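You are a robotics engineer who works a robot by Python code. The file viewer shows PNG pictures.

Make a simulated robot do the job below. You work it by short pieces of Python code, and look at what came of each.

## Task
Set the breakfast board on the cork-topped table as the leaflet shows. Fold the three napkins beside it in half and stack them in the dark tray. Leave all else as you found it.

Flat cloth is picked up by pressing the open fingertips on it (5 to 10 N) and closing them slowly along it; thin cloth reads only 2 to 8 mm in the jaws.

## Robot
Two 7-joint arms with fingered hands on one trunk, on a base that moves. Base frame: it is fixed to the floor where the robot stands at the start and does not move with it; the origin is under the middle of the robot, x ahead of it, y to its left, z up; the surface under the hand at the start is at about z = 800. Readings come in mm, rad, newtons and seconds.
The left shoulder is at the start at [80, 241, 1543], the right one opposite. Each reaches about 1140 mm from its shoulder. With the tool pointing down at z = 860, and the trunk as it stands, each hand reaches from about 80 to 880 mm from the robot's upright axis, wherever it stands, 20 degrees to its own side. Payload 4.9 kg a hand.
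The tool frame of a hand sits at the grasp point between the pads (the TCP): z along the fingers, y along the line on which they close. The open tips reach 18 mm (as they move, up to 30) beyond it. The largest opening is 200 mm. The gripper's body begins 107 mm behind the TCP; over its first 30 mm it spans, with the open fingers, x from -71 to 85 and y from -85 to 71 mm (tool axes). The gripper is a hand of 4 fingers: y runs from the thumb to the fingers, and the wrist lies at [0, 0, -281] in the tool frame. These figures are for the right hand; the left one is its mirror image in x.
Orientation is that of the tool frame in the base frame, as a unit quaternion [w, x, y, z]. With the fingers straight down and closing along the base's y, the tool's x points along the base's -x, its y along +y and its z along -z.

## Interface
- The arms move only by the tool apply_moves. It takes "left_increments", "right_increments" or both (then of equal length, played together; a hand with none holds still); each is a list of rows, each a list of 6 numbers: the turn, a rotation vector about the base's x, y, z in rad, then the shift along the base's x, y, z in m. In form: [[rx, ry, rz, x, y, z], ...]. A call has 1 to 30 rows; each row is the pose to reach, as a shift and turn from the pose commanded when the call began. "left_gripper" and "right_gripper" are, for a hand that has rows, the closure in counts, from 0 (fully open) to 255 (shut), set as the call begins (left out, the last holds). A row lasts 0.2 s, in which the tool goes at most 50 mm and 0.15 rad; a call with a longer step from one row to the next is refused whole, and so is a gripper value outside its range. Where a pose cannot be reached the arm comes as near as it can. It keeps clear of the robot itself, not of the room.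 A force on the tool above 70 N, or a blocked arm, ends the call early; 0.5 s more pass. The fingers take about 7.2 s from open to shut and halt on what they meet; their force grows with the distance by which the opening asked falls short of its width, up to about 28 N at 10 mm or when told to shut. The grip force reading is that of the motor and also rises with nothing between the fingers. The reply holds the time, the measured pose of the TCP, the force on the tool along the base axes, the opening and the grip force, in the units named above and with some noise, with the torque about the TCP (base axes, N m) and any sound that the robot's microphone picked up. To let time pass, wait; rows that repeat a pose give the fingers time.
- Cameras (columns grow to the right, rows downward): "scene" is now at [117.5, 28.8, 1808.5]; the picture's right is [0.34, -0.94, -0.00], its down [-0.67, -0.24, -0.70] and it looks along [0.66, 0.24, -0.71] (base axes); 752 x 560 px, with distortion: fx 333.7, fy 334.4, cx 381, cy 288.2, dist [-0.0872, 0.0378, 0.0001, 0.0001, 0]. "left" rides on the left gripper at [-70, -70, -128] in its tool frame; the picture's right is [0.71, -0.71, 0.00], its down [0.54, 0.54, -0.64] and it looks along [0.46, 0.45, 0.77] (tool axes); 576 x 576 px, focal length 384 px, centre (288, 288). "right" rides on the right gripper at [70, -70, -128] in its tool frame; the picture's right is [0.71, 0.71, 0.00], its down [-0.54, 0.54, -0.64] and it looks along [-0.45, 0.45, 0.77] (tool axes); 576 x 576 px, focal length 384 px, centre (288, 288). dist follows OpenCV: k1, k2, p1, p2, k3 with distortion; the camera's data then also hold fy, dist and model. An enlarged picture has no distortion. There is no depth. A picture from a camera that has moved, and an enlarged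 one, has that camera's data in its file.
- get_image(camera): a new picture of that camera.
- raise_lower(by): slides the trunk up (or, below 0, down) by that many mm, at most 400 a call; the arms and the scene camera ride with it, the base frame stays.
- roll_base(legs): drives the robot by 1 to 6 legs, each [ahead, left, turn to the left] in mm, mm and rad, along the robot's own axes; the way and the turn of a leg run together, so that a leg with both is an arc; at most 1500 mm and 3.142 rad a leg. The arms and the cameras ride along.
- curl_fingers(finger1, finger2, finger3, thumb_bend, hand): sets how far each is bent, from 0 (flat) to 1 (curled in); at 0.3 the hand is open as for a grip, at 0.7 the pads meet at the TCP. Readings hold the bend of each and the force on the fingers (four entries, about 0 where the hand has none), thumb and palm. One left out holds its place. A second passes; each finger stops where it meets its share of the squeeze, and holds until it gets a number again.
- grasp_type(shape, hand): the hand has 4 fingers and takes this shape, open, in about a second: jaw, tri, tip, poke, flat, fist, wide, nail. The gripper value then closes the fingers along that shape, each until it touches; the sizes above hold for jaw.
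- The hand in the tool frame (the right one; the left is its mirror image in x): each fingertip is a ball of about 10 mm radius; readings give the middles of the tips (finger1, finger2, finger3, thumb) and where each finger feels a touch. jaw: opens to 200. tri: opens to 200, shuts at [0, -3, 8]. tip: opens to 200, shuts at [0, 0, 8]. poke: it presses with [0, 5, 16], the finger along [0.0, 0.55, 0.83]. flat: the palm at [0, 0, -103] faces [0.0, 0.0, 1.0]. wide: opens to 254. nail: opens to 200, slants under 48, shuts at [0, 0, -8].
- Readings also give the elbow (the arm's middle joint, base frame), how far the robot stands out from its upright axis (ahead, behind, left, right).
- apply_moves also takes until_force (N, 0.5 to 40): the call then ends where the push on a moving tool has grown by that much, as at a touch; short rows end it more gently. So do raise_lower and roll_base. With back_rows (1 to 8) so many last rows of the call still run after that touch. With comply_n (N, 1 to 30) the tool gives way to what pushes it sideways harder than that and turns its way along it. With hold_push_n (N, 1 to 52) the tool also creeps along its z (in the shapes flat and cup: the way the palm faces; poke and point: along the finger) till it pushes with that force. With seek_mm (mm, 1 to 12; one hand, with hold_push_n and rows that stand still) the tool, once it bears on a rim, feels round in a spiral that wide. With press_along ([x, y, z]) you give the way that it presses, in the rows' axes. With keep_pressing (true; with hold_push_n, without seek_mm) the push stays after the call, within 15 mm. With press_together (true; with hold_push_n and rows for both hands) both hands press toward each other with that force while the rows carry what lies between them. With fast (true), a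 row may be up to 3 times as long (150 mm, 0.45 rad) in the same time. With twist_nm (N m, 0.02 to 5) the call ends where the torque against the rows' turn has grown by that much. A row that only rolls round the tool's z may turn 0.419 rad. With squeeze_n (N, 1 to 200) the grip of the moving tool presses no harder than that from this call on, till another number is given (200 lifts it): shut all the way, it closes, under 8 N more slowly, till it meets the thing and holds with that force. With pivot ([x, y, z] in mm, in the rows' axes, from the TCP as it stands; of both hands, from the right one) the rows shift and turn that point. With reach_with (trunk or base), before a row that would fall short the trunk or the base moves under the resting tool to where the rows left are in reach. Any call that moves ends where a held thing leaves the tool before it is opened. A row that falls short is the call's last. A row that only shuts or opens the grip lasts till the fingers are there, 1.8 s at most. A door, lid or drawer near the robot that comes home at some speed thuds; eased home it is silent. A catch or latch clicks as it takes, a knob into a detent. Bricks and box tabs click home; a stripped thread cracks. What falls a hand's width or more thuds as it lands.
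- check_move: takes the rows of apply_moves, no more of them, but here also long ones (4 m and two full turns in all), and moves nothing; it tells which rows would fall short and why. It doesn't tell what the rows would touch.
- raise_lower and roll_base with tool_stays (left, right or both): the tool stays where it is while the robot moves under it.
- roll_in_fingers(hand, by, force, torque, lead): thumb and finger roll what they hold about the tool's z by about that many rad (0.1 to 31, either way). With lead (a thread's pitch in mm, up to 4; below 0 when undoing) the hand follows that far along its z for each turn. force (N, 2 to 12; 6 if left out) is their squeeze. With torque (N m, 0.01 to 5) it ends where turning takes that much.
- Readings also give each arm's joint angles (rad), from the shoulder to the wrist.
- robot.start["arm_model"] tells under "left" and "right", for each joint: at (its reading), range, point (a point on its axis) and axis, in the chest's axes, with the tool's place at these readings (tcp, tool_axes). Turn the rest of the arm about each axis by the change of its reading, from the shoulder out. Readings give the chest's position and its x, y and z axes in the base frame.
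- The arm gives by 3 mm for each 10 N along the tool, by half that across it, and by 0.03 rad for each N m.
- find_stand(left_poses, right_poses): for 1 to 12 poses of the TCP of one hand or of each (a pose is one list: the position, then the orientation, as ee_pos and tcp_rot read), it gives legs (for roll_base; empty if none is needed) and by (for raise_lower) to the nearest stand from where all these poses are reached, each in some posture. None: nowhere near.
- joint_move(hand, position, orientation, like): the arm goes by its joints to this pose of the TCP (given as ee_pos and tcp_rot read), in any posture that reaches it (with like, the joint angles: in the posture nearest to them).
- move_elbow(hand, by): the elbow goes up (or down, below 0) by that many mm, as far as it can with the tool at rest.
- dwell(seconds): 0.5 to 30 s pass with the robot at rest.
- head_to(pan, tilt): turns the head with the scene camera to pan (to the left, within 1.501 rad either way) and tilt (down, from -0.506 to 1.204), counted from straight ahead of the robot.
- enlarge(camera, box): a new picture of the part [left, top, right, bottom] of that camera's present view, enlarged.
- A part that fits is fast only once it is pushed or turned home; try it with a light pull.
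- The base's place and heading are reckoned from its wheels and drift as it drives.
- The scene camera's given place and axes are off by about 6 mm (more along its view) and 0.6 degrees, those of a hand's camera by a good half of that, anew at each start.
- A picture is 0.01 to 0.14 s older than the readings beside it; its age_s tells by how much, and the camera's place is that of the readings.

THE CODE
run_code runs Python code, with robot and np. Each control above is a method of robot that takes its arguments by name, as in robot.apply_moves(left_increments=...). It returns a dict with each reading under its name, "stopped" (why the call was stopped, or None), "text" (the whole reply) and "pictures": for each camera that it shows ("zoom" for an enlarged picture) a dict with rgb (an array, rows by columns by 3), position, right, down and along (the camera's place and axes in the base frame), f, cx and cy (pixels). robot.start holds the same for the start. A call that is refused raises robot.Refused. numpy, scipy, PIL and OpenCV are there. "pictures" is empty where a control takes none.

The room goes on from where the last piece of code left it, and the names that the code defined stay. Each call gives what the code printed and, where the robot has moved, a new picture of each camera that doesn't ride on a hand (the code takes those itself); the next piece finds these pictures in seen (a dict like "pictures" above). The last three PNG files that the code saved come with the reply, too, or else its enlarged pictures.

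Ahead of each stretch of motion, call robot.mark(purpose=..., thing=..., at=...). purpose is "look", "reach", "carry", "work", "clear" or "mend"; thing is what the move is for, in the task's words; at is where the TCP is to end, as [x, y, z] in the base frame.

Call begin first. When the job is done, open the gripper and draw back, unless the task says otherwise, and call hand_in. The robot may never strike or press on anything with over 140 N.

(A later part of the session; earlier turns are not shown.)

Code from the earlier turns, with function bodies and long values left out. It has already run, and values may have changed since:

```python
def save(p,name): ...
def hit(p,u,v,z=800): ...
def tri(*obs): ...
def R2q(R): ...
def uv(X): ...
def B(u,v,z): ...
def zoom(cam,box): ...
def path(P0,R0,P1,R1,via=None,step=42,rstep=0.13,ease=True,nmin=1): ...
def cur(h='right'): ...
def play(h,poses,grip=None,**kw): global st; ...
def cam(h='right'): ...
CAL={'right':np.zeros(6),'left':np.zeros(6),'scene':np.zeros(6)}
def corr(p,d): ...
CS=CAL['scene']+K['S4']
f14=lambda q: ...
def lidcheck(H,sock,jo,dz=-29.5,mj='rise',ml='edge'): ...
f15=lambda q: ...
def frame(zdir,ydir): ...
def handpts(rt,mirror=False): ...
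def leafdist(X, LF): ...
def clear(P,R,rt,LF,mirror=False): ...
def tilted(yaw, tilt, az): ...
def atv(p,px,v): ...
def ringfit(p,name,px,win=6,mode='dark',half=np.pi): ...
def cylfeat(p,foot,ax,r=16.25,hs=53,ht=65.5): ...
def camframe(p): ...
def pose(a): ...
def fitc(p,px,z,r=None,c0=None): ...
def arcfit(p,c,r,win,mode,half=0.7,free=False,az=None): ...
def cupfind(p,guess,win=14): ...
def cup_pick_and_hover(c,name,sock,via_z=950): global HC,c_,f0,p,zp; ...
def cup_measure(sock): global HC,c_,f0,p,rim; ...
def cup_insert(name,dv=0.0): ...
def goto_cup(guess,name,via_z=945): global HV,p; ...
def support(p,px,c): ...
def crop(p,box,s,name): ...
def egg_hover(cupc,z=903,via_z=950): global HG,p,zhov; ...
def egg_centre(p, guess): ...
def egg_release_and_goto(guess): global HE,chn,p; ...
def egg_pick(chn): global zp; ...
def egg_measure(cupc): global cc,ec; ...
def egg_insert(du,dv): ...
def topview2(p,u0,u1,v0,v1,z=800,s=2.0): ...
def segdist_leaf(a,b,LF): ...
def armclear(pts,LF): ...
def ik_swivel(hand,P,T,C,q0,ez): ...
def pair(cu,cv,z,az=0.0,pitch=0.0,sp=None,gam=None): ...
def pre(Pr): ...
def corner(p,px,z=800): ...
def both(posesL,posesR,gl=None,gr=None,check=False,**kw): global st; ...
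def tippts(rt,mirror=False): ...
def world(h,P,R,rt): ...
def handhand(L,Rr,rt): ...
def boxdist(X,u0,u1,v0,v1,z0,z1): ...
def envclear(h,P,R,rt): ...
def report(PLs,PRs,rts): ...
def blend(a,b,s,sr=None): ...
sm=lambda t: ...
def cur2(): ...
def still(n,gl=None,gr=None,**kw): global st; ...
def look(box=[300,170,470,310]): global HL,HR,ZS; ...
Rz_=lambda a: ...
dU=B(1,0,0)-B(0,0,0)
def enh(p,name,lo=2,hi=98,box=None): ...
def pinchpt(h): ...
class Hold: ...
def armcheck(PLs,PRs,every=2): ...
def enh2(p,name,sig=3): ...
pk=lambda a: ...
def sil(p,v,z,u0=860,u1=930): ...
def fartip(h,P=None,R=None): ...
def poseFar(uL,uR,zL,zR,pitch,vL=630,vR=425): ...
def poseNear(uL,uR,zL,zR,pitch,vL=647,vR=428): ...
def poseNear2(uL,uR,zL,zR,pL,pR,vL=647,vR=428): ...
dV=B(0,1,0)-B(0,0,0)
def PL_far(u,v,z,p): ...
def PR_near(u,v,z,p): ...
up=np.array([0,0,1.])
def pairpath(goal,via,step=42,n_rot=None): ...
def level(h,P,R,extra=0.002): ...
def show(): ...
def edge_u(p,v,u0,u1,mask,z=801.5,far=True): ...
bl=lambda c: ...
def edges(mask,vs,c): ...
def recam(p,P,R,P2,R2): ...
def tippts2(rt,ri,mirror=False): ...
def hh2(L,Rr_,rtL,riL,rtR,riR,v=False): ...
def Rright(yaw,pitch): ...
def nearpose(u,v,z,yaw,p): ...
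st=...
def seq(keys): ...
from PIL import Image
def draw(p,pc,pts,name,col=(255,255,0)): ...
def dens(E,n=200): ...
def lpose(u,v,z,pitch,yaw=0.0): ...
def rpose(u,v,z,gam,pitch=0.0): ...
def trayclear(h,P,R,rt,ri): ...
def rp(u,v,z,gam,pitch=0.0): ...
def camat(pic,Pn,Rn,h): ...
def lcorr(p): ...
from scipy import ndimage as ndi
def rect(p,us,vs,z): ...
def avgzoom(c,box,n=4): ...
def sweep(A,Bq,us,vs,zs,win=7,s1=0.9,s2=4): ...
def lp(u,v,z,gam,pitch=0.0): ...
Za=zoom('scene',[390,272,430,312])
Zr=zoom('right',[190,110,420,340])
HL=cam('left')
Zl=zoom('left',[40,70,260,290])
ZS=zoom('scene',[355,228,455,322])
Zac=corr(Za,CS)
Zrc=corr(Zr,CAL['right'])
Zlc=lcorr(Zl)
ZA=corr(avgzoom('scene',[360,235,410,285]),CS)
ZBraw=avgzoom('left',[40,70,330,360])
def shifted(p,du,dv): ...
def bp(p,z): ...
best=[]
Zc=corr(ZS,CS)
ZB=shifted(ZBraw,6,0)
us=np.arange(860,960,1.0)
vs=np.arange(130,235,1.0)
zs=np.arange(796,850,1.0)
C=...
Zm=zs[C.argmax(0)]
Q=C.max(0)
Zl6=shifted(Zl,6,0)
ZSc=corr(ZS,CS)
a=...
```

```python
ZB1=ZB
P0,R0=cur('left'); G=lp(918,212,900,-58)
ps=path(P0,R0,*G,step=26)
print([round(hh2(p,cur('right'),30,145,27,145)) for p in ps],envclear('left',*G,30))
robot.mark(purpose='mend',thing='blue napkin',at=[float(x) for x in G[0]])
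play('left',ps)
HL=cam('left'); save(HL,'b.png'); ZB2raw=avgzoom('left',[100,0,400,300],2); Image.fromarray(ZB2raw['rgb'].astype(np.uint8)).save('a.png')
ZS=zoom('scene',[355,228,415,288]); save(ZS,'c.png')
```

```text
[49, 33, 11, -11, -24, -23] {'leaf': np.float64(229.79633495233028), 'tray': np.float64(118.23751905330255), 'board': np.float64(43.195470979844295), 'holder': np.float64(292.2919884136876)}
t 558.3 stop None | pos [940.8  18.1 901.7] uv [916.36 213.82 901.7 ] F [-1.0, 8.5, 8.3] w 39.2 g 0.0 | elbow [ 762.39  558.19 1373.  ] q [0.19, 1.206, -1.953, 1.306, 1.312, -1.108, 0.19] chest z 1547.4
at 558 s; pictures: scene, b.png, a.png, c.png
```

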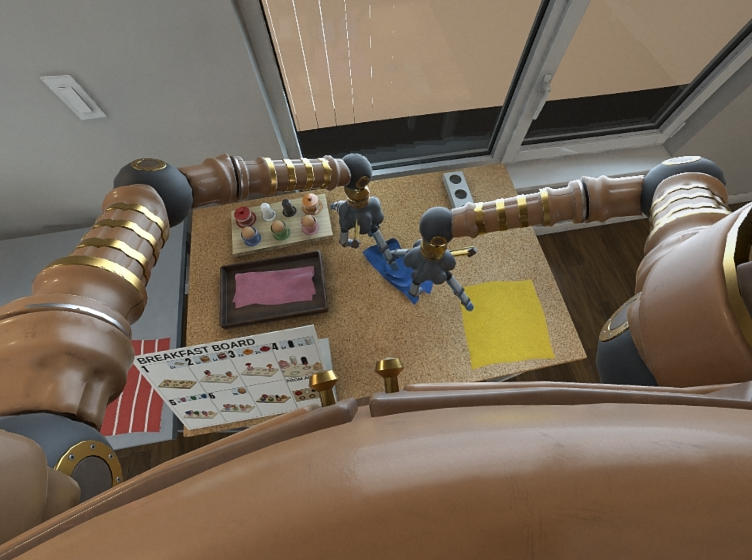

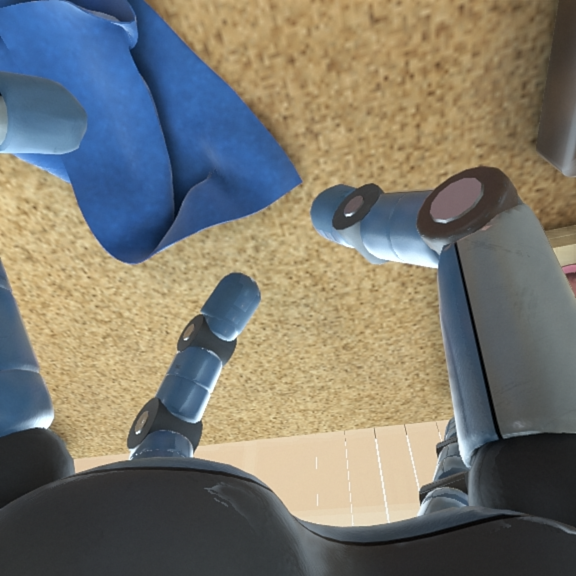

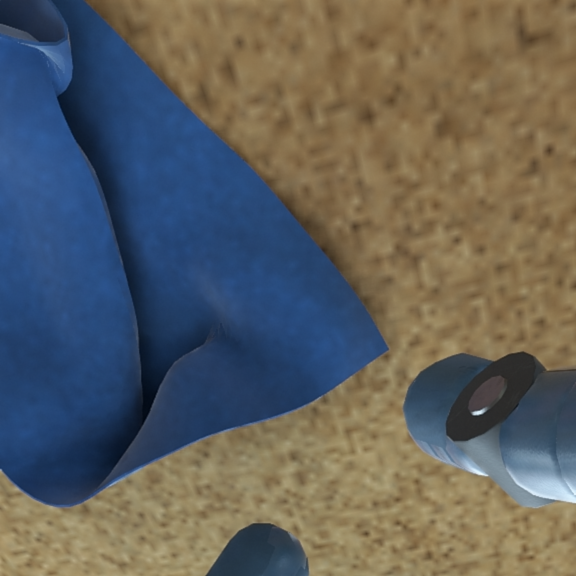

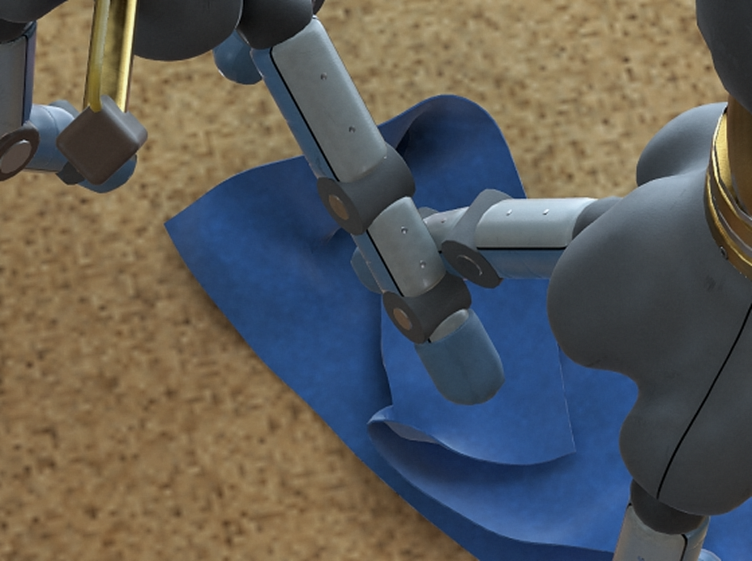

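```python
P0,R0=cur('right'); Lc=cur('left')
ps=[rpose(735,70,892,-45),rpose(734,70,872,-44),rpose(732,72,856,-39),rpose(731,76,850,-31.5),rpose(731,81,850,-24),rpose(732,86,850,-16.5),rpose(734,91,850,-9),rpose(736,95,850,-2),rpose(738,98,850,4),rpose(739,99,850,8)]
hs=[round(hh2(Lc,p,30,145,27,145)) for p in ps]; print(hs)
assert min(hs[2:])>5
robot.mark(purpose='mend',thing='blue napkin',at=[float(x) for x in ps[-1][0]])
play('right',ps,grip=228)
print(st['left_wrist_force'],st['left_fingertips'],st['right_fingertips'])
HL=cam('left'); ZB2raw=avgzoom('left',[100,0,400,300],2)
HR=cam('right'); Zr=zoom('right',[190,90,450,350]); save(Zr,'b.png')
ZS=zoom('scene',[355,228,455,322]); save(ZS,'c.png')
```

```text
[-21, -21, -21, -7, 7, 20, 31, 24, 15, 10]
Traceback (most recent call last):
  File "code277", line 4, in <module>
    assert min(hs[2:])>5
           ^^^^^^^^^^^^^
AssertionError
at 558 s; pictures: none, as the robot has not moved
```

```python
Pr=cur('right')
PL=[lp(917,222,908,-59),lp(915,237,925,-62),lp(914,250,945,-66),lp(913,256,960,-71),lp(913,256,966,-77),lp(913,252,966,-84),lp(913,246,964,-91),lp(913,238,958,-98),lp(913,230,948,-104),lp(913,222,936,-109),lp(913,216,925,-112),lp(913,213,919,-113)]
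PR=[Pr,Pr,rpose(734,70,898,-45),rpose(733,71,884,-44),rpose(732,73,868,-39),rpose(731,77,858,-32),rpose(731,82,852,-24.5),rpose(732,87,850,-17),rpose(734,92,850,-9.5),rpose(736,96,850,-2),rpose(738,98,850,4.5),rpose(739,99,850,8)]
hs=[round(hh2(a,b,30,145,25,145)) for a,b in zip(PL,PR)]; print(hs)
print([{k:round(x) for k,x in envclear('left',*p,30).items()} for p in PL[::4]+PL[-1:]]); print(both(PL,PR,check=True)[:40]); armcheck(PL,PR)
```

```text
[-11, 11, 29, 51, 65, 71, 73, 71, 66, 63, 64, 64]
[{'leaf': 222, 'tray': 115, 'board': 40, 'holder': 304}, {'leaf': 203, 'tray': 133, 'board': 88, 'holder': 355}, {'leaf': 208, 'tray': 134, 'board': 114, 'holder': 329}, {'leaf': 224, 'tray': 120, 'board': 106, 'holder': 291}]
every row is in reach
left fingertips at
left [(0, 0.0, 255, 1378), (2, 0.0, 276, 1405), (4, 0.0, 290, 1422), (6, 0.0, 290, 1425), (8, 0.0, 283, 1418), (10, 0.0, 271, 1405), (11, 0.0, 268, 1401)] [ 0.16  1.28 -2.02  1.34  1.36 -1.08 -0.68]
right [(0, 0.0, 293, 1364), (2, 0.0, 289, 1362), (4, 0.0, 277, 1353), (6, 0.0, 265, 1360), (8, 0.0, 257, 1377), (10, 0.0, 253, 1394), (11, 0.0, 252, 1399)] [ 0.69  1.3  -2.42  1.89  0.93 -0.92 -1.74]
at 558 s; pictures: scene
```

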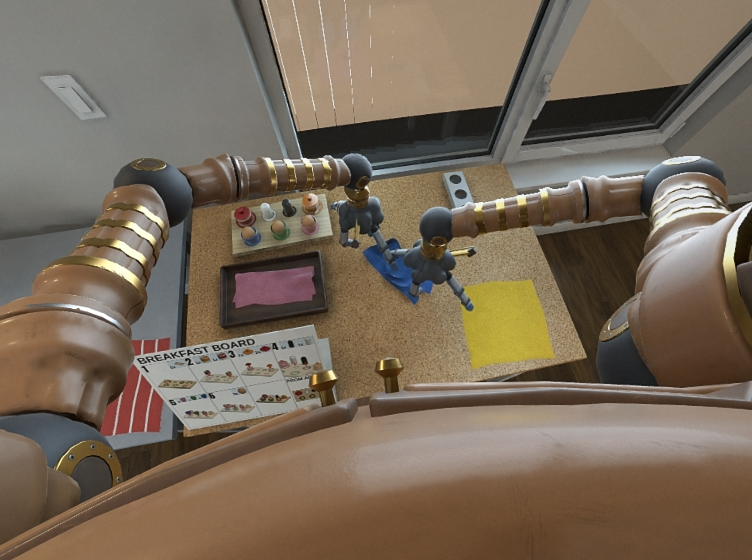

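```python
ZSc=corr(ZS,CS); Z2=shifted(ZB2raw,6,0)
X,e=tri((ZSc,164,224),(Zl6,495,294)); print('C1',uv(X).round(),e)
X,e=tri((ZSc,164,224),(Z2,389,350)); print('C1',uv(X).round(),e)
def match(pa,ea,pb,eb,lo=797,hi=870):
    dR=dens(np.array(eb,float),120)
    for a in ea:
        rs=[tri((pa,*a),(pb,*b)) for b in dR]; es=np.array([sum(r[1]) for r in rs])
        idx=[i for i in range(len(es)) if es[i]<=es[max(0,i-4):i+5].min() and es[i]<3 and lo<rs[i][0][2]<hi]
        print(a,[uv(rs[i][0]).round().tolist() for i in idx])
match(ZSc,[(185,208),(205,193),(225,180),(250,169),(275,163),(300,157)],Zl6,[(495,294),(450,331),(410,362),(380,377),(350,388),(300,412),(250,440),(195,485)])
match(ZSc,[(185,262),(215,305),(260,362),(310,412),(360,465)],Zl6,[(495,294),(450,246),(400,198),(350,153),(300,115),(220,60),(150,5)])
ZA=corr(avgzoom('scene',[360,235,400,275]),CS)
us=np.arange(860,960,1.0); vs=np.arange(130,235,1.0); zs=np.arange(796,850,1.0)
with np.errstate(all='ignore'): C=np.nan_to_num(sweep(ZA,ZB1,us,vs,zs,win=4))
Zm=zs[C.argmax(0)]; Q=C.max(0)
print('   ','      '.join('%3d'%v for v in vs[31:95:8]))
for i in range(15,80,6): print(int(us[i]),' '.join('%d(%.1f)'%(Zm[i,j],Q[i,j]) for j in range(31,95,8)))
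save(ZS,'a.png')
```

```text
C1 [924. 222. 806.] [0.4, 0.4]
C1 [927. 221. 801.] [1.1, 1.1]
(185, 208) [[926.0, 214.0, 812.0]]
(205, 193) [[926.0, 206.0, 819.0]]
(225, 180) [[927.0, 198.0, 824.0]]
(250, 169) [[928.0, 189.0, 827.0], [927.0, 189.0, 829.0]]
(275, 163) [[928.0, 180.0, 828.0], [927.0, 180.0, 830.0]]
(300, 157) [[927.0, 171.0, 830.0], [927.0, 171.0, 832.0]]
(185, 262) [[904.0, 217.0, 812.0], [902.0, 218.0, 814.0]]
(215, 305) [[884.0, 210.0, 813.0]]
(260, 362) [[856.0, 199.0, 819.0], [855.0, 199.0, 820.0]]
(310, 412) [[834.0, 186.0, 819.0]]
(360, 465) []
    161      169      177      185      193      201      209      217
875 810(0.8) 813(0.6) 835(0.6) 849(0.6) 804(0.6) 806(0.7) 800(0.8) 800(0.8)
881 833(0.6) 811(0.5) 828(0.6) 808(0.7) 808(0.8) 805(0.6) 809(0.7) 800(0.8)
887 833(0.6) 805(0.7) 809(0.7) 809(0.6) 810(0.7) 810(0.6) 807(0.8) 801(0.8)
893 832(0.3) 802(0.8) 809(0.9) 812(0.8) 813(0.7) 829(0.7) 805(0.7) 805(0.8)
899 801(0.4) 802(0.6) 812(0.8) 812(0.7) 815(0.7) 815(0.8) 803(0.7) 804(0.8)
905 799(0.5) 807(0.6) 820(0.8) 802(0.7) 815(0.6) 816(0.9) 815(0.8) 802(0.8)
911 810(0.4) 817(0.6) 820(0.9) 820(0.8) 830(0.5) 819(0.8) 818(0.9) 802(0.8)
917 818(0.2) 818(0.6) 837(0.7) 819(0.8) 827(0.8) 819(0.9) 817(0.8) 800(0.8)
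923 849(0.1) 815(0.3) 831(0.9) 830(0.9) 826(0.9) 822(0.8) 818(0.5) 800(0.8)
929 846(0.3) 833(0.3) 829(0.6) 827(0.8) 826(0.8) 822(0.6) 818(0.4) 801(0.7)
935 796(0.2) 834(0.2) 817(0.3) 822(0.6) 822(0.6) 836(0.2) 799(0.3) 801(0.8)
at 558 s; pictures: a.png
```

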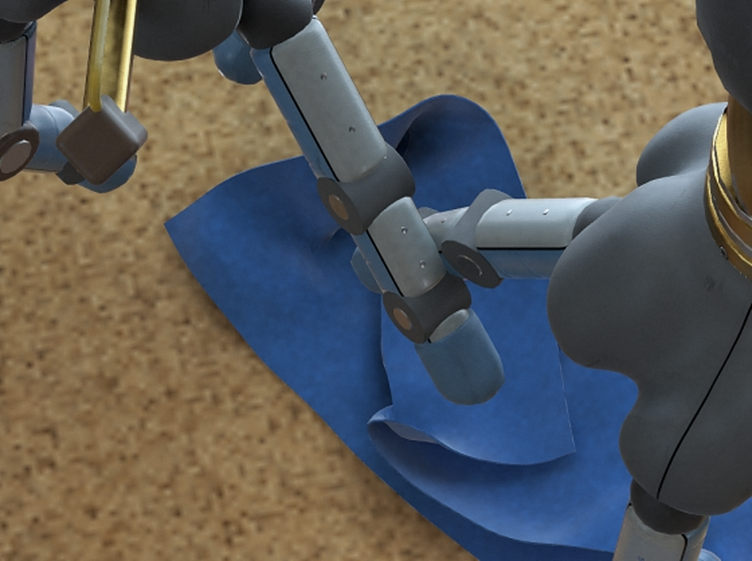

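```python
PL=[lp(917,222,908,-59),lp(916,236,922,-63),lp(916,244,934,-68),lp(916,246,940,-73),lp(915,243,940,-77),lp(914,237,936,-79),lp(912,229,929,-80),lp(911,220,919,-80),lp(910,210,905,-79),lp(909,200,887,-78),lp(908,193,867,-78),lp(908,190,850,-78)]
hs=[round(hh2(a,b,30,145,25,145)) for a,b in zip(PL,PR)]; print(hs)
GLp=lp(908,190,817,-78); GRp=rpose(739,99,817,8)
print(hh2(GLp,GRp,22,145,20,145,True),hh2(GLp,GRp,10,116,10,116,True),envclear('left',*GLp,22))
assert min(hs[1:])>8
assert both(PL,PR,check=True).startswith('every')
robot.mark(purpose='mend',thing='blue napkin',at=[float(x) for x in PL[-1][0]])
both(PL,PR,gl=222,gr=228)
HL=cam('left'); Zl=zoom('left',[130,50,430,350]); save(Zl,'a.png')
HR=cam('right'); Zr=zoom('right',[170,70,450,350]); save(Zr,'b.png')
ZS=zoom('scene',[345,218,465,322]); save(ZS,'c.png')
```

```text
[-11, 12, 25, 40, 42, 32, 16, -2, -6, 15, 34, 30]
(np.float64(30.3), array([-123.,    0.,  -33.]), array([ -0., -54., -39.])) (np.float64(36.7), array([-99.,   0., -42.]), array([ -0., -56., -52.])) {'leaf': np.float64(252.7641660442863), 'tray': np.float64(97.17246393509734), 'board': np.float64(79.81846566161165), 'holder': np.float64(247.92462975481914)}
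Traceback (most recent call last):
  File "code280", line 5, in <module>
    assert min(hs[1:])>8
           ^^^^^^^^^^^^^
AssertionError
at 558 s; pictures: none, as the robot has not moved
```

```python
PL=[lp(917,222,908,-59),lp(917,236,921,-63),lp(918,244,931,-68),lp(919,247,935,-73),lp(920,247,933,-77),lp(920,245,926,-80),lp(920,241,914,-81),lp(919,235,899,-81),lp(917,225,883,-80),lp(914,212,868,-79),lp(910,198,857,-78),lp(908,190,850,-78)]
hs=[round(hh2(a,b,30,145,25,145)) for a,b in zip(PL,PR)]; print(hs,[round(envclear('left',*p,30)['board']) for p in PL])
assert min(hs[1:])>8
assert both(PL,PR,check=True).startswith('every')
robot.mark(purpose='mend',thing='blue napkin',at=[float(x) for x in PL[-1][0]])
both(PL,PR,gl=222,gr=228)
HL=cam('left'); Zl=zoom('left',[130,50,430,350]); save(Zl,'a.png')
HR=cam('right'); Zr=zoom('right',[170,70,450,350]); save(Zr,'b.png')
ZS=zoom('scene',[345,218,465,322]); save(ZS,'c.png')
```

```text
[-11, 11, 23, 39, 42, 35, 20, 1, -2, 18, 38, 30] [40, 44, 54, 63, 68, 71, 71, 72, 78, 78, 82, 87]
Traceback (most recent call last):
  File "code281", line 3, in <module>
    assert min(hs[1:])>8
           ^^^^^^^^^^^^^
AssertionError
at 558 s; pictures: none, as the robot has not moved
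```

```python
for a,b in list(zip(PL,PR))[5:11]: print(hh2(a,b,30,145,25,145,True))
```

```text
(np.float64(35.2), array([-145.,    0.,  -12.]), array([-110.,    0.,  -49.]))
(np.float64(19.5), array([-145.,    0.,  -12.]), array([-110.,    0.,  -49.]))
(np.float64(1.4), array([-145.,    0.,  -12.]), array([-114.,    0.,  -44.]))
(np.float64(-2.4), array([-145.,    0.,  -12.]), array([-114.,    0.,  -44.]))
(np.float64(18.4), array([-145.,    0.,  -12.]), array([-110.,    0.,  -49.]))
(np.float64(37.9), array([-138.,    0.,  -19.]), array([-106.,    0.,  -54.]))
at 558 s; pictures: none, as the robot has not moved
```

```python
PL=[lp(917,222,908,-59),lp(917,235,921,-62),lp(917,243,932,-65),lp(918,246,940,-68),lp(918,245,944,-71),lp(918,241,944,-73),lp(917,235,941,-75),lp(916,227,934,-76),lp(914,217,922,-77),lp(912,207,905,-78),lp(910,198,885,-78),lp(909,192,865,-78),lp(908,190,850,-78)]
PR=[Pr,rpose(734,70,900,-45),rpose(733,70,888,-43),rpose(731,72,872,-37),rpose(730,76,859,-29.5),rpose(729,80,852,-22),rpose(729,85,850,-14.5),rpose(729,89,850,-7),rpose(730,92,850,0),rpose(732,95,850,5.5),rpose(735,97,850,8),rpose(738,98.5,850,8),rpose(739,99,850,8)]
hs=[round(hh2(a,b,30,145,25,145)) for a,b in zip(PL,PR)]; print(hs,[round(envclear('left',*p,30)['board']) for p in PL])
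assert min(hs[1:])>8
assert both(PL,PR,check=True).startswith('every')
robot.mark(purpose='mend',thing='blue napkin',at=[float(x) for x in PL[-1][0]])
both(PL,PR,gl=222,gr=228)
HL=cam('left'); Zl=zoom('left',[130,50,430,350]); save(Zl,'a.png')
HR=cam('right'); Zr=zoom('right',[170,70,450,350]); save(Zr,'b.png')
ZS=zoom('scene',[345,218,465,322]); save(ZS,'c.png')
```

```text
[-11, 0, 14, 20, 24, 25, 22, 19, 19, 23, 31, 32, 30] [40, 43, 51, 60, 68, 73, 79, 82, 87, 94, 98, 91, 87]
Traceback (most recent call last):
  File "code283", line 4, in <module>
    assert min(hs[1:])>8
           ^^^^^^^^^^^^^
AssertionError
at 558 s; pictures: none, as the robot has not moved
```

```python
assert both(PL,PR,check=True).startswith('every')
robot.mark(purpose='mend',thing='blue napkin',at=[float(x) for x in PL[-1][0]])
both(PL,PR,gl=222,gr=228)
HL=cam('left'); Zl=zoom('left',[130,50,430,350]); save(Zl,'a.png')
HR=cam('right'); Zr=zoom('right',[170,70,450,350]); save(Zr,'b.png')
ZS=zoom('scene',[345,218,465,322]); save(ZS,'c.png')
```

```text
t 561.3 stop None | pos [928.8  -5.6 848.3] uv [909.56 188.14 848.3 ] F [-0.1, -0.8, -0.1] w 26.6 g 0.1 | elbow [ 755.77  507.7  1353.  ] q [0.066, 1.161, -2.009, 1.176, 1.274, -1.038, -0.038] chest z 1546.9
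t 561.3 stop None | pos [743.6 -53.4 853.4] uv [738.4  102.78 853.4 ] F [0.8, 0.7, -1.1] w 20.0 g 0.2 | elbow [ 684.01 -225.36 1391.  ] q [0.733, 1.283, -2.393, 1.916, 0.904, -0.953, -1.78] chest z 1546.9
at 561 s; pictures: scene, a.png, b.png, c.png
```

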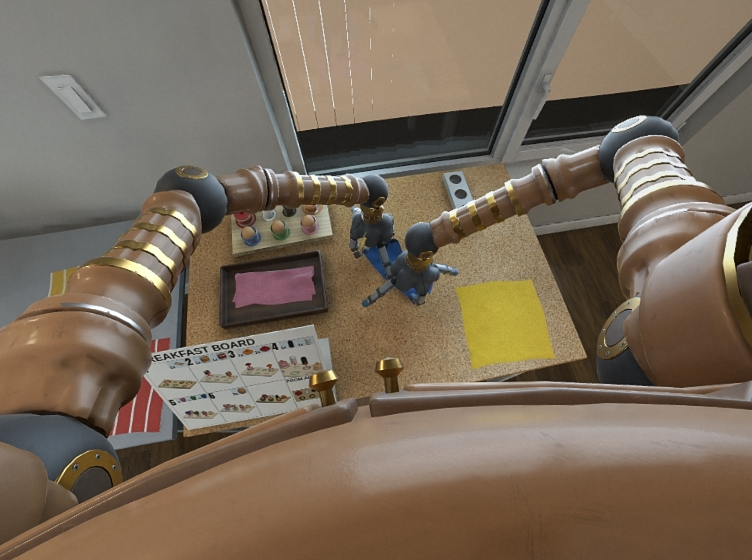

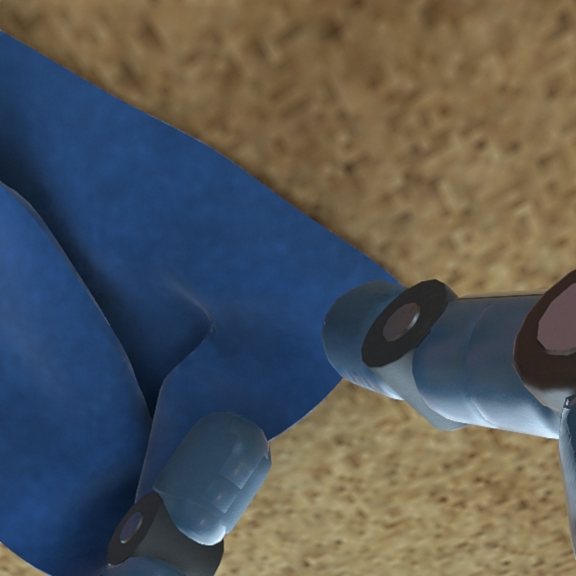

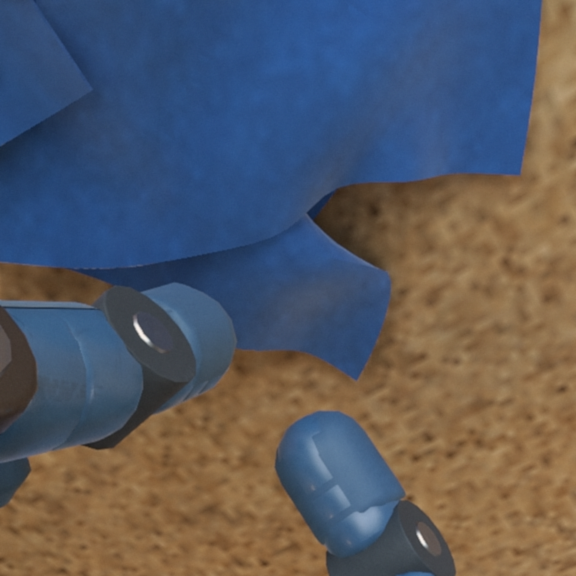

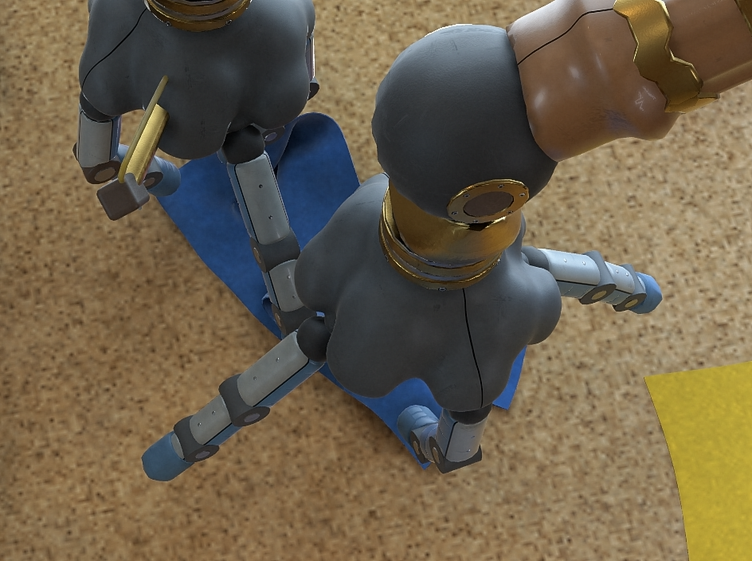

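```python
def ring(c,r=4): return [c+r*(np.cos(a)*dU+np.sin(a)*dV) for a in np.linspace(0,2*np.pi,12,endpoint=False)]
def spots(u,v,gam,half,z=802):
    c=np.array([np.cos(np.radians(gam)),np.sin(np.radians(gam))]); return ring(B(u+c[0]*half,v+c[1]*half,z))+ring(B(u-c[0]*half,v-c[1]*half,z))
Zlc=shifted(Zl,6,0); Zrc=corr(Zr,CAL['right'])
draw(Zl,Zlc,spots(906,190,-78,22.5),'a.png'); draw(Zr,Zrc,spots(738,99,8,19.5),'b.png')
print([uv(hit(Zrc,*b,803)).round().tolist() for b in [(357,380),(390,275),(300,351),(240,350)]])
print([uv(hit(Zrc,*b,z)).round().tolist() for b in [(307,213),(250,243),(180,263),(100,268)] for z in (808,820)])
print([uv(hit(Zlc,*b,808)).round().tolist() for b in [(400,285),(300,212),(215,150),(0,32)]])
```

```text
[[704.0, 95.0, 803.0], [726.0, 73.0, 803.0], [720.0, 102.0, 803.0], [730.0, 114.0, 803.0]]
[[752.0, 80.0, 808.0], [757.0, 77.0, 820.0], [754.0, 94.0, 808.0], [758.0, 91.0, 820.0], [759.0, 110.0, 808.0], [763.0, 105.0, 820.0], [769.0, 126.0, 808.0], [772.0, 120.0, 820.0]]
[[917.0, 217.0, 808.0], [888.0, 205.0, 808.0], [866.0, 197.0, 808.0], [825.0, 174.0, 808.0]]
at 561 s; pictures: a.png, b.png
```

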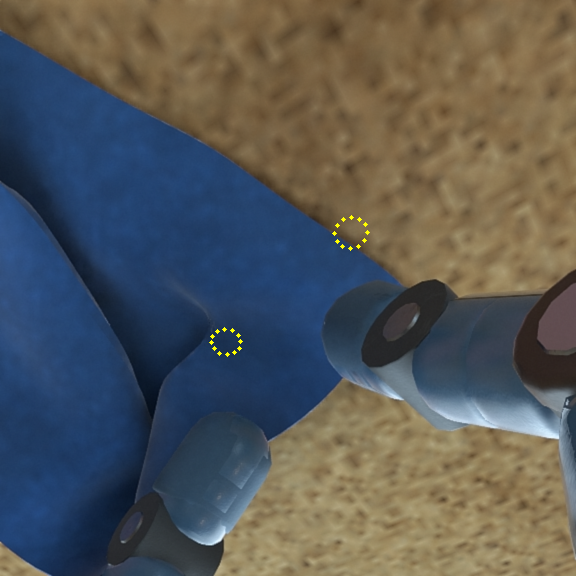

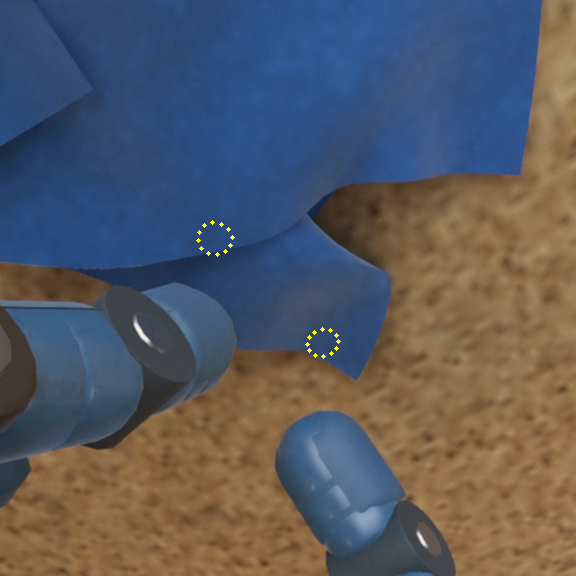

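```python
cL=(907,186.5); cR=(734.5,97.5); gL=-78; gR=13
PL=[lp(908,187.5,840,gL),lp(*cL,830,gL),lp(*cL,822,gL),lp(*cL,818.5,gL),lp(*cL,817.2,gL)]
PR=[rpose(735,99.5,843,10),rpose(733,97.5,832,12),rpose(733.5,97.3,823,gR),rpose(*cR,818.5,gR),rpose(*cR,817.2,gR)]
hs=[round(hh2(a,b,20,145,18,145)) for a,b in zip(PL,PR)]; print(hs); assert min(hs)>10
both(PL,PR,gl=227,gr=233)
print(st['left_finger forces'],st['right_finger forces'])
HL=cam('left'); Zl=zoom('left',[170,130,410,370]); save(Zl,'a.png')
HR=cam('right'); Zr=zoom('right',[170,130,410,370]); save(Zr,'b.png')
```

```text
[26, 25, 24, 24, 24]
t 562.9 stop None | pos [925.9  -6.5 819.2] uv [906.91 186.66 819.2 ] F [-0.9, 0.4, 6.0] w 21.8 g 0.1 | elbow [ 743.95  495.98 1333.  ] q [0.042, 1.107, -1.995, 1.077, 1.304, -0.997, -0.15] chest z 1548.5
t 562.9 stop None | pos [738.7 -57.2 819.7] uv [734.4   98.05 819.7 ] F [-1.1, -1.2, 8.4] w 16.6 g 0.0 | elbow [ 669.06 -222.41 1359.  ] q [0.752, 1.203, -2.402, 1.84, 0.862, -0.962, -1.888] chest z 1548.5
[0.1, 0.0, 0.0, 0.1, 3.5, 0.0] [0.0, 0.0, 0.1, 0.0, 0.0, 0.0]
at 563 s; pictures: scene, a.png, b.png
```

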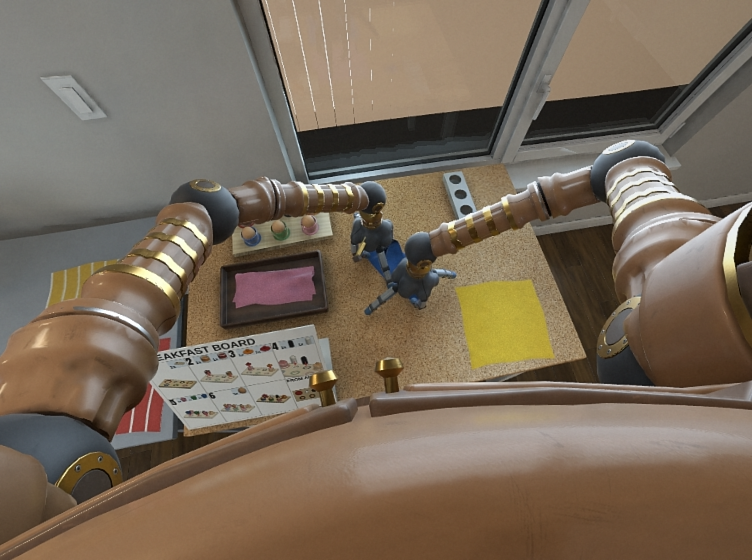

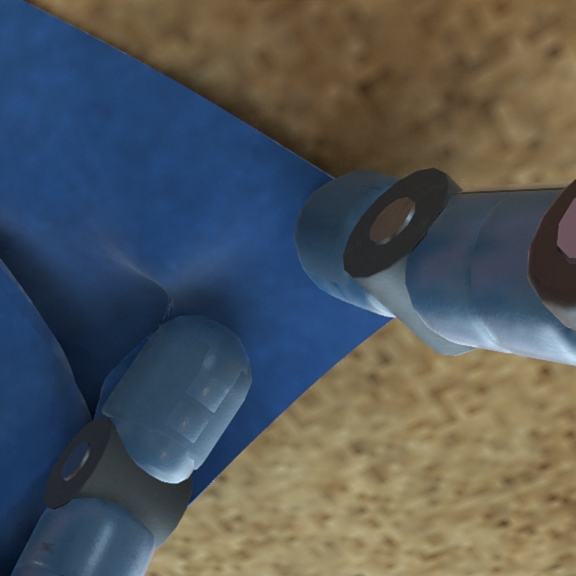

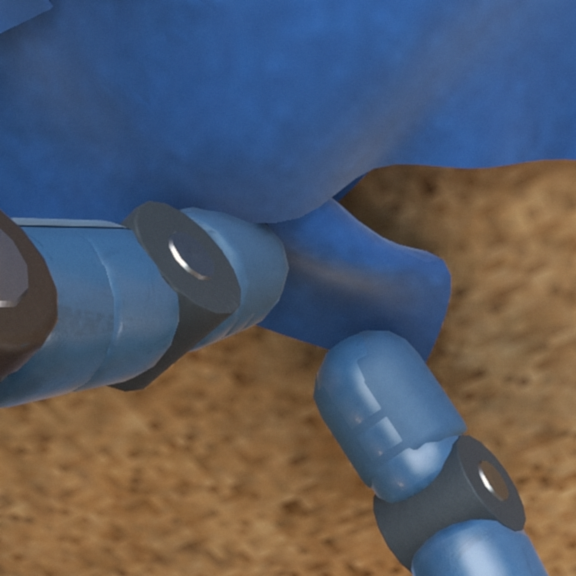

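```python
cL=(907.5,182.5)
play('left',[lp(907,186,823,gL),lp(*cL,823,gL),lp(*cL,819,gL),lp(*cL,816.8,gL)])
print(st['left_finger forces'])
assert st['left_finger forces'][4]<1.0
PL=[lp(*cL,z,gL) for z in (816.6,816.4,816.2,816,816,816,816)]; PR=[rpose(*cR,z,gR) for z in (817,816.7,816.4,816.2,816.2,816.2,816.2)]
both(PL,PR,gl=255,gr=255,squeeze_n=12)
def tipsep(h):
    t=np.array(st[h+'_fingertips']); return round(float(np.linalg.norm(t[1]-t[3])),1)
print(tipsep('left'),tipsep('right'),st['left_fingertips'],st['right_fingertips'])
HL=cam('left'); Zl=zoom('left',[170,130,410,370]); save(Zl,'a.png')
HR=cam('right'); Zr=zoom('right',[170,130,410,370]); save(Zr,'b.png')
```

```text
t 564.2 stop None | pos [925.6 -10.5 819.1] uv [907.45 182.68 819.1 ] F [-0.7, 2.7, 11.7] w 23.3 g 5.0 | elbow [ 742.69  487.53 1332.  ] q [0.021, 1.101, -1.981, 1.049, 1.311, -1.011, -0.161] chest z 1548.5
[0.0, 3.0, 0.0, 0.0, 7.2, 0.0]
Traceback (most recent call last):
  File "code287", line 4, in <module>
    assert st['left_finger forces'][4]<1.0
           ^^^^^^^^^^^^^^^^^^^^^^^^^^^^^^^
AssertionError
at 564 s; pictures: scene
```

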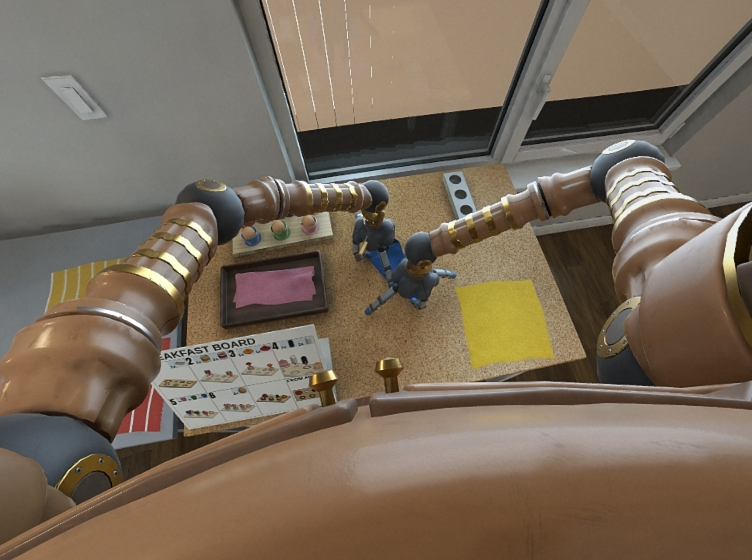

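```python
PL=[lp(*cL,z,gL) for z in (817.6,817.6,817.4,817.2,817,817,817)]; PR=[rpose(*cR,z,gR) for z in (817,816.7,816.4,816.2,816.2,816.2,816.2)]
both(PL,PR,gl=255,gr=255,squeeze_n=12)
def tipsep(h):
    t=np.array(st[h+'_fingertips']); return round(float(np.linalg.norm(t[1]-t[3])),1)
print(tipsep('left'),tipsep('right'),st['left_fingertips'],st['right_fingertips'],st['left_finger forces'],st['right_finger forces'])
HL=cam('left'); Zl=zoom('left',[170,130,410,370]); save(Zl,'a.png')
HR=cam('right'); Zr=zoom('right',[170,130,410,370]); save(Zr,'b.png')
```

```text
t 566.1 stop None | pos [925.7 -10.6 814.5] uv [907.57 182.6  814.5 ] F [0.2, 2.0, 7.4] w 15.9 g 12.3 | elbow [ 741.5  488.3 1329. ] q [0.023, 1.094, -1.983, 1.047, 1.304, -0.998, -0.161] chest z 1548.4
t 566.1 stop None | pos [741.7 -57.3 816.8] uv [737.35  98.57 816.8 ] F [2.7, 0.7, 10.1] w 8.1 g 11.9 | elbow [ 669.42 -219.27 1357.  ] q [0.747, 1.197, -2.4, 1.829, 0.862, -0.965, -1.881] chest z 1548.4
15.5 15.3 [[-118.1, -0.1, 5.8], [-0.7, 5.0, 1.3], [121.2, 0.3, 5.4], [0.0, -10.4, 2.7]] [[117.0, 0.1, 6.4], [-0.7, 6.8, 4.0], [-116.6, 0.5, 4.9], [-0.2, -8.5, 4.7]] [0.6, 0.1, 0.1, 0.1, 6.2, 0.0] [0.0, 0.0, 0.0, 0.0, 0.1, 0.0]
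at 566 s; pictures: scene, a.png, b.png
```

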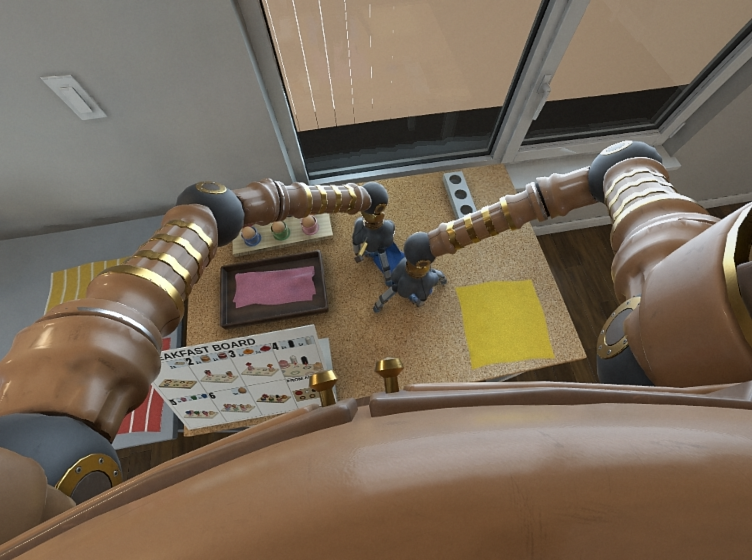

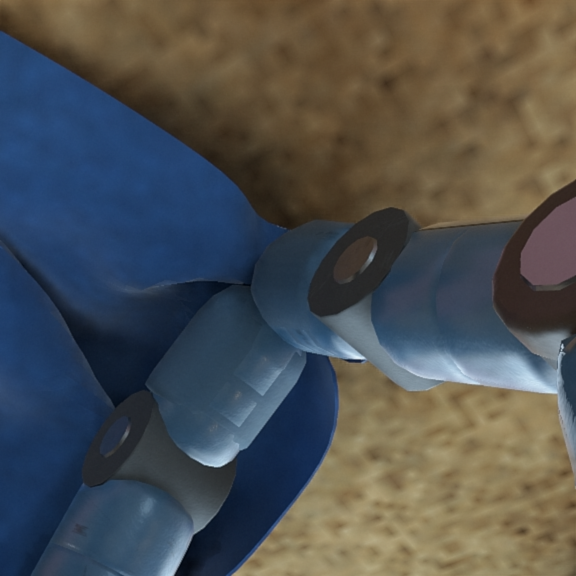

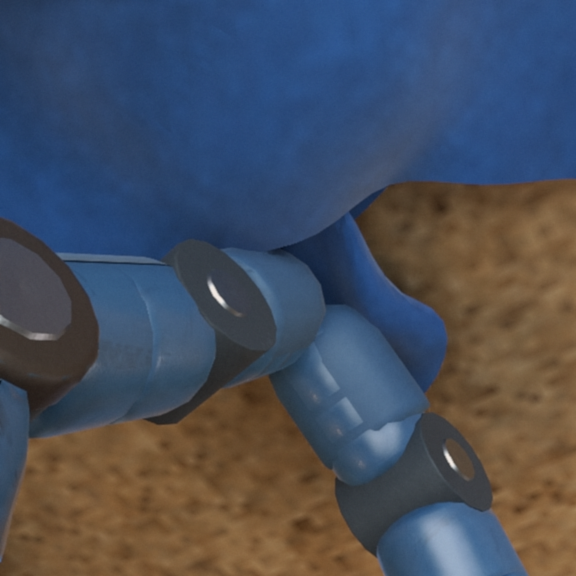

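```python
La=cur('left'); Ra=cur('right')
PL=[(La[0]+up*d,La[1]) for d in (3,9,18,28,34)]; PR=[(Ra[0]+up*d,Ra[1]) for d in (3,9,18,28,34)]
both(PL,PR)
print(tipsep('left'),tipsep('right'),st['left_fingertips'],st['right_fingertips'])
HL=cam('left'); Zl=zoom('left',[130,70,430,370]); save(Zl,'a.png')
HR=cam('right'); Zr=zoom('right',[150,70,450,370]); save(Zr,'b.png')
ZS=zoom('scene',[345,218,465,322]); save(ZS,'c.png')
```

```text
t 567.1 stop stopped in row 3 (right hand): the held thing left the tool; the commanded pose is now the measured one | pos [925.9 -10.6 828.8] uv [907.77 182.65 828.8 ] F [-0.4, -1.2, -0.3] w 14.8 g 11.5 | elbow [ 746.47  498.56 1337.  ] q [0.047, 1.115, -1.983, 1.101, 1.29, -1.016, -0.134] chest z 1548.3
t 567.1 stop stopped in row 3 (right hand): the held thing left the tool; the commanded pose is now the measured one | pos [739.8 -58.1 830.5] uv [735.66  97.4  830.5 ] F [0.8, -0.6, 0.1] w 0.0 g 0.5 | elbow [ 671.44 -223.95 1366.  ] q [0.752, 1.22, -2.393, 1.864, 0.874, -0.983, -1.874] chest z 1548.3
16.1 16.6 [[-114.8, 0.8, 6.5], [-1.1, 4.9, 0.9], [121.2, 0.3, 5.4], [0.1, -10.7, 4.5]] [[134.8, -0.6, -4.8], [0.0, 7.7, 7.5], [-134.3, 0.5, -5.9], [0.1, -8.9, 8.0]]
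at 567 s; pictures: scene, a.png, b.png, c.png
```

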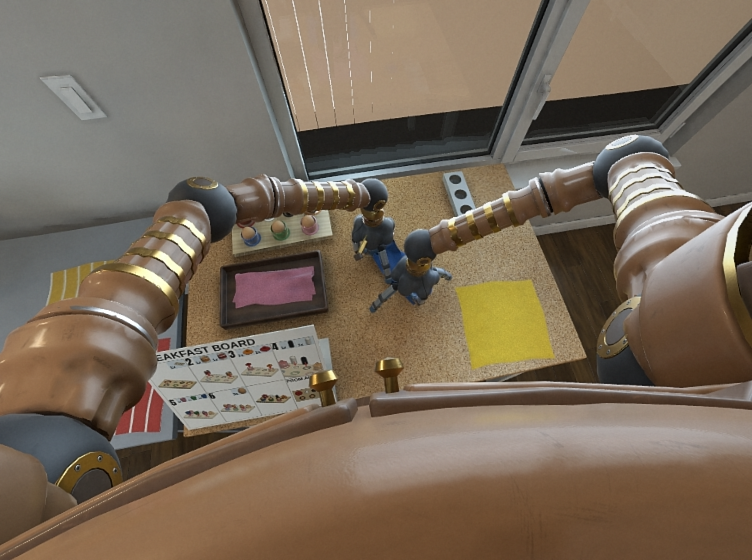

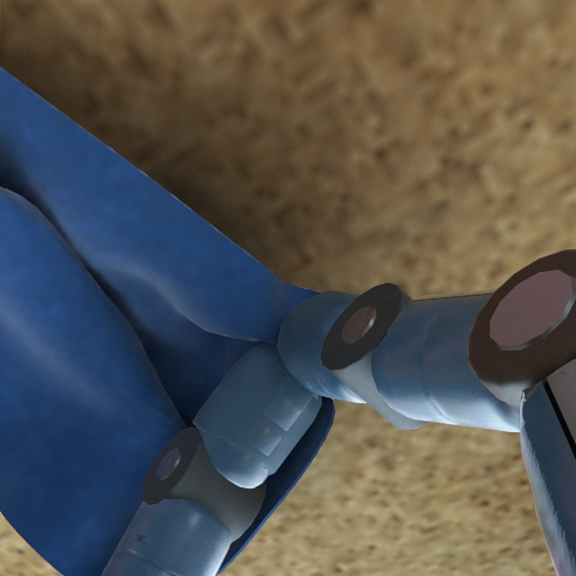

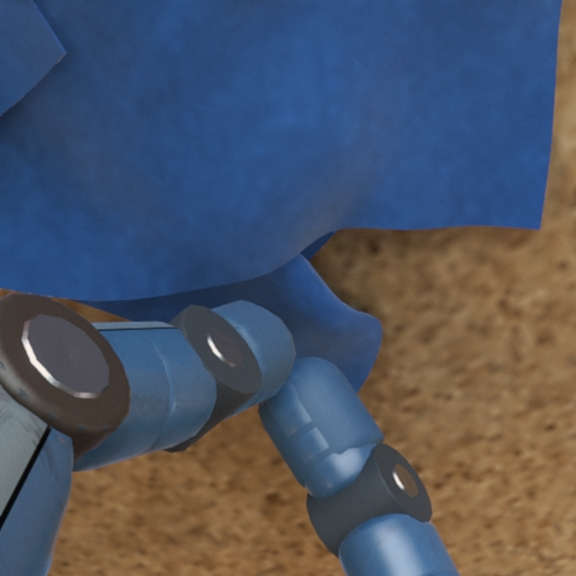

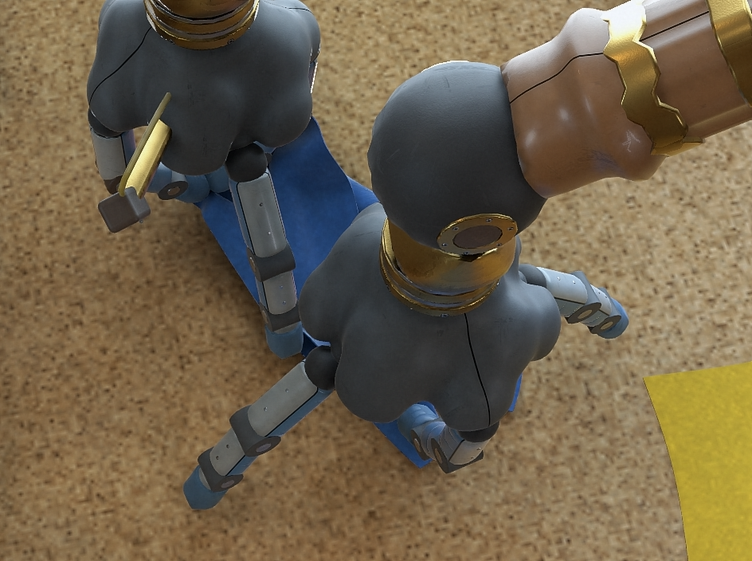

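```python
ps=[rpose(733,97,836,13),rpose(728,98,846,13),rpose(724,100,853,13),rpose(723,101,855,13)]
hs=[round(hh2(cur('left'),b,10,116,23,145)) for b in ps]; print(hs); assert min(hs)>10
play('right',ps,grip=220)
HR=cam('right'); Zr=zoom('right',[150,50,450,350]); Zrc=corr(Zr,CAL['right'])
draw(Zr,Zrc,spots(741.5,97.5,13,24),'b.png')
ZS=zoom('scene',[385,262,445,318]); save(ZS,'c.png')
```

```text
[27, 31, 33, 33]
t 568.2 stop None | pos [728.6 -52.1 855. ] uv [723.45 100.93 855.  ] F [-0.4, 1.3, -2.0] w 26.6 g 0.0 | elbow [ 671.92 -231.01 1378.  ] q [0.766, 1.25, -2.386, 1.944, 0.867, -1.021, -1.834] chest z 1548.3
at 568 s; pictures: scene, b.png, c.png
```

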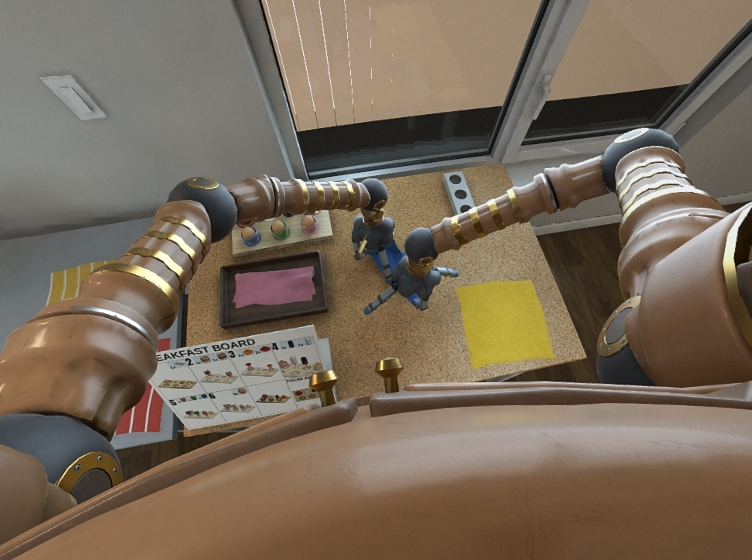

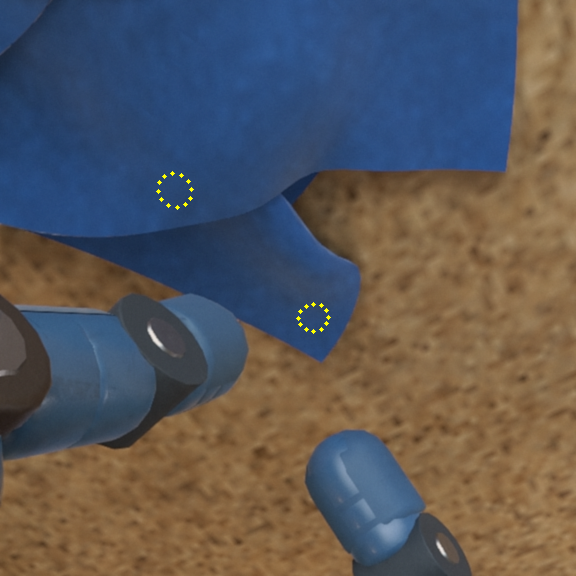

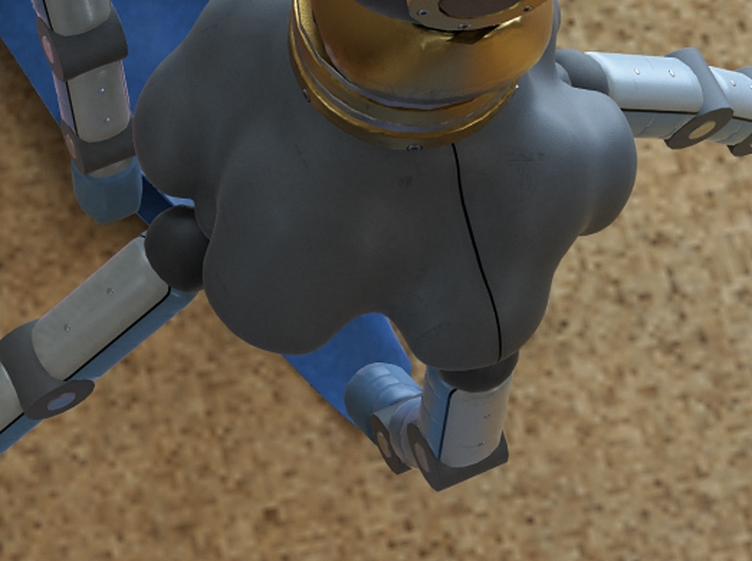

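```python
La=cur('left'); ul=uv(La[0])
c0=np.array([712,91.5]); d=np.array([-27,15.0]); dl=np.array([-20,10.0])
PR=[rpose(719,97,846,13),rpose(714,93,833,13),rpose(*c0,823,13),rpose(*c0,819,13)]+[rpose(*(c0+d*f),818.8,13) for f in (0.12,0.35,0.6,0.83,1.0)]+[rpose(*(c0+d),824,13),rpose(*(c0+d+[4,0]),838,13),rpose(*(c0+d+[12,1]),850,13),rpose(*(c0+d+[16,2]),853,13)]
fl=[0,0,0,0,0.12,0.35,0.6,0.83,1,1,1,1,1]
PL=[(B(ul[0]+dl[0]*f,ul[1]+dl[1]*f,ul[2]+4*f),La[1]) for f in fl]
hs=[round(hh2(a,b,10,116,24,145)) for a,b in zip(PL,PR)]; print(hs); assert min(hs)>10
assert both(PL,PR,check=True).startswith('every')
robot.mark(purpose='mend',thing='blue napkin',at=[float(x) for x in PR[8][0]])
both(PL,PR)
HR=cam('right'); Zr=zoom('right',[130,20,450,340]); save(Zr,'b.png')
ZS=zoom('scene',[345,228,465,332]); save(ZS,'c.png')
```

```text
[36, 38, 37, 36, 35, 35, 34, 34, 34, 35, 38, 36, 34]
t 571.2 stop None | pos [908.5   3.8 832.9] uv [887.75 193.1  832.9 ] F [-0.2, -1.4, -0.3] w 14.8 g 11.6 | elbow [ 748.17  519.37 1339.  ] q [0.099, 1.122, -2.007, 1.204, 1.246, -1.028, -0.068] chest z 1548.3
t 571.2 stop None | pos [708.2 -40.2 852.8] uv [701.02 108.31 852.8 ] F [-0.4, -0.3, -0.1] w 27.4 g 0.0 | elbow [ 665.28 -233.44 1369.  ] q [0.78, 1.227, -2.405, 1.979, 0.82, -1.035, -1.805] chest z 1548.3
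at 571 s; pictures: scene, b.png, c.png
```

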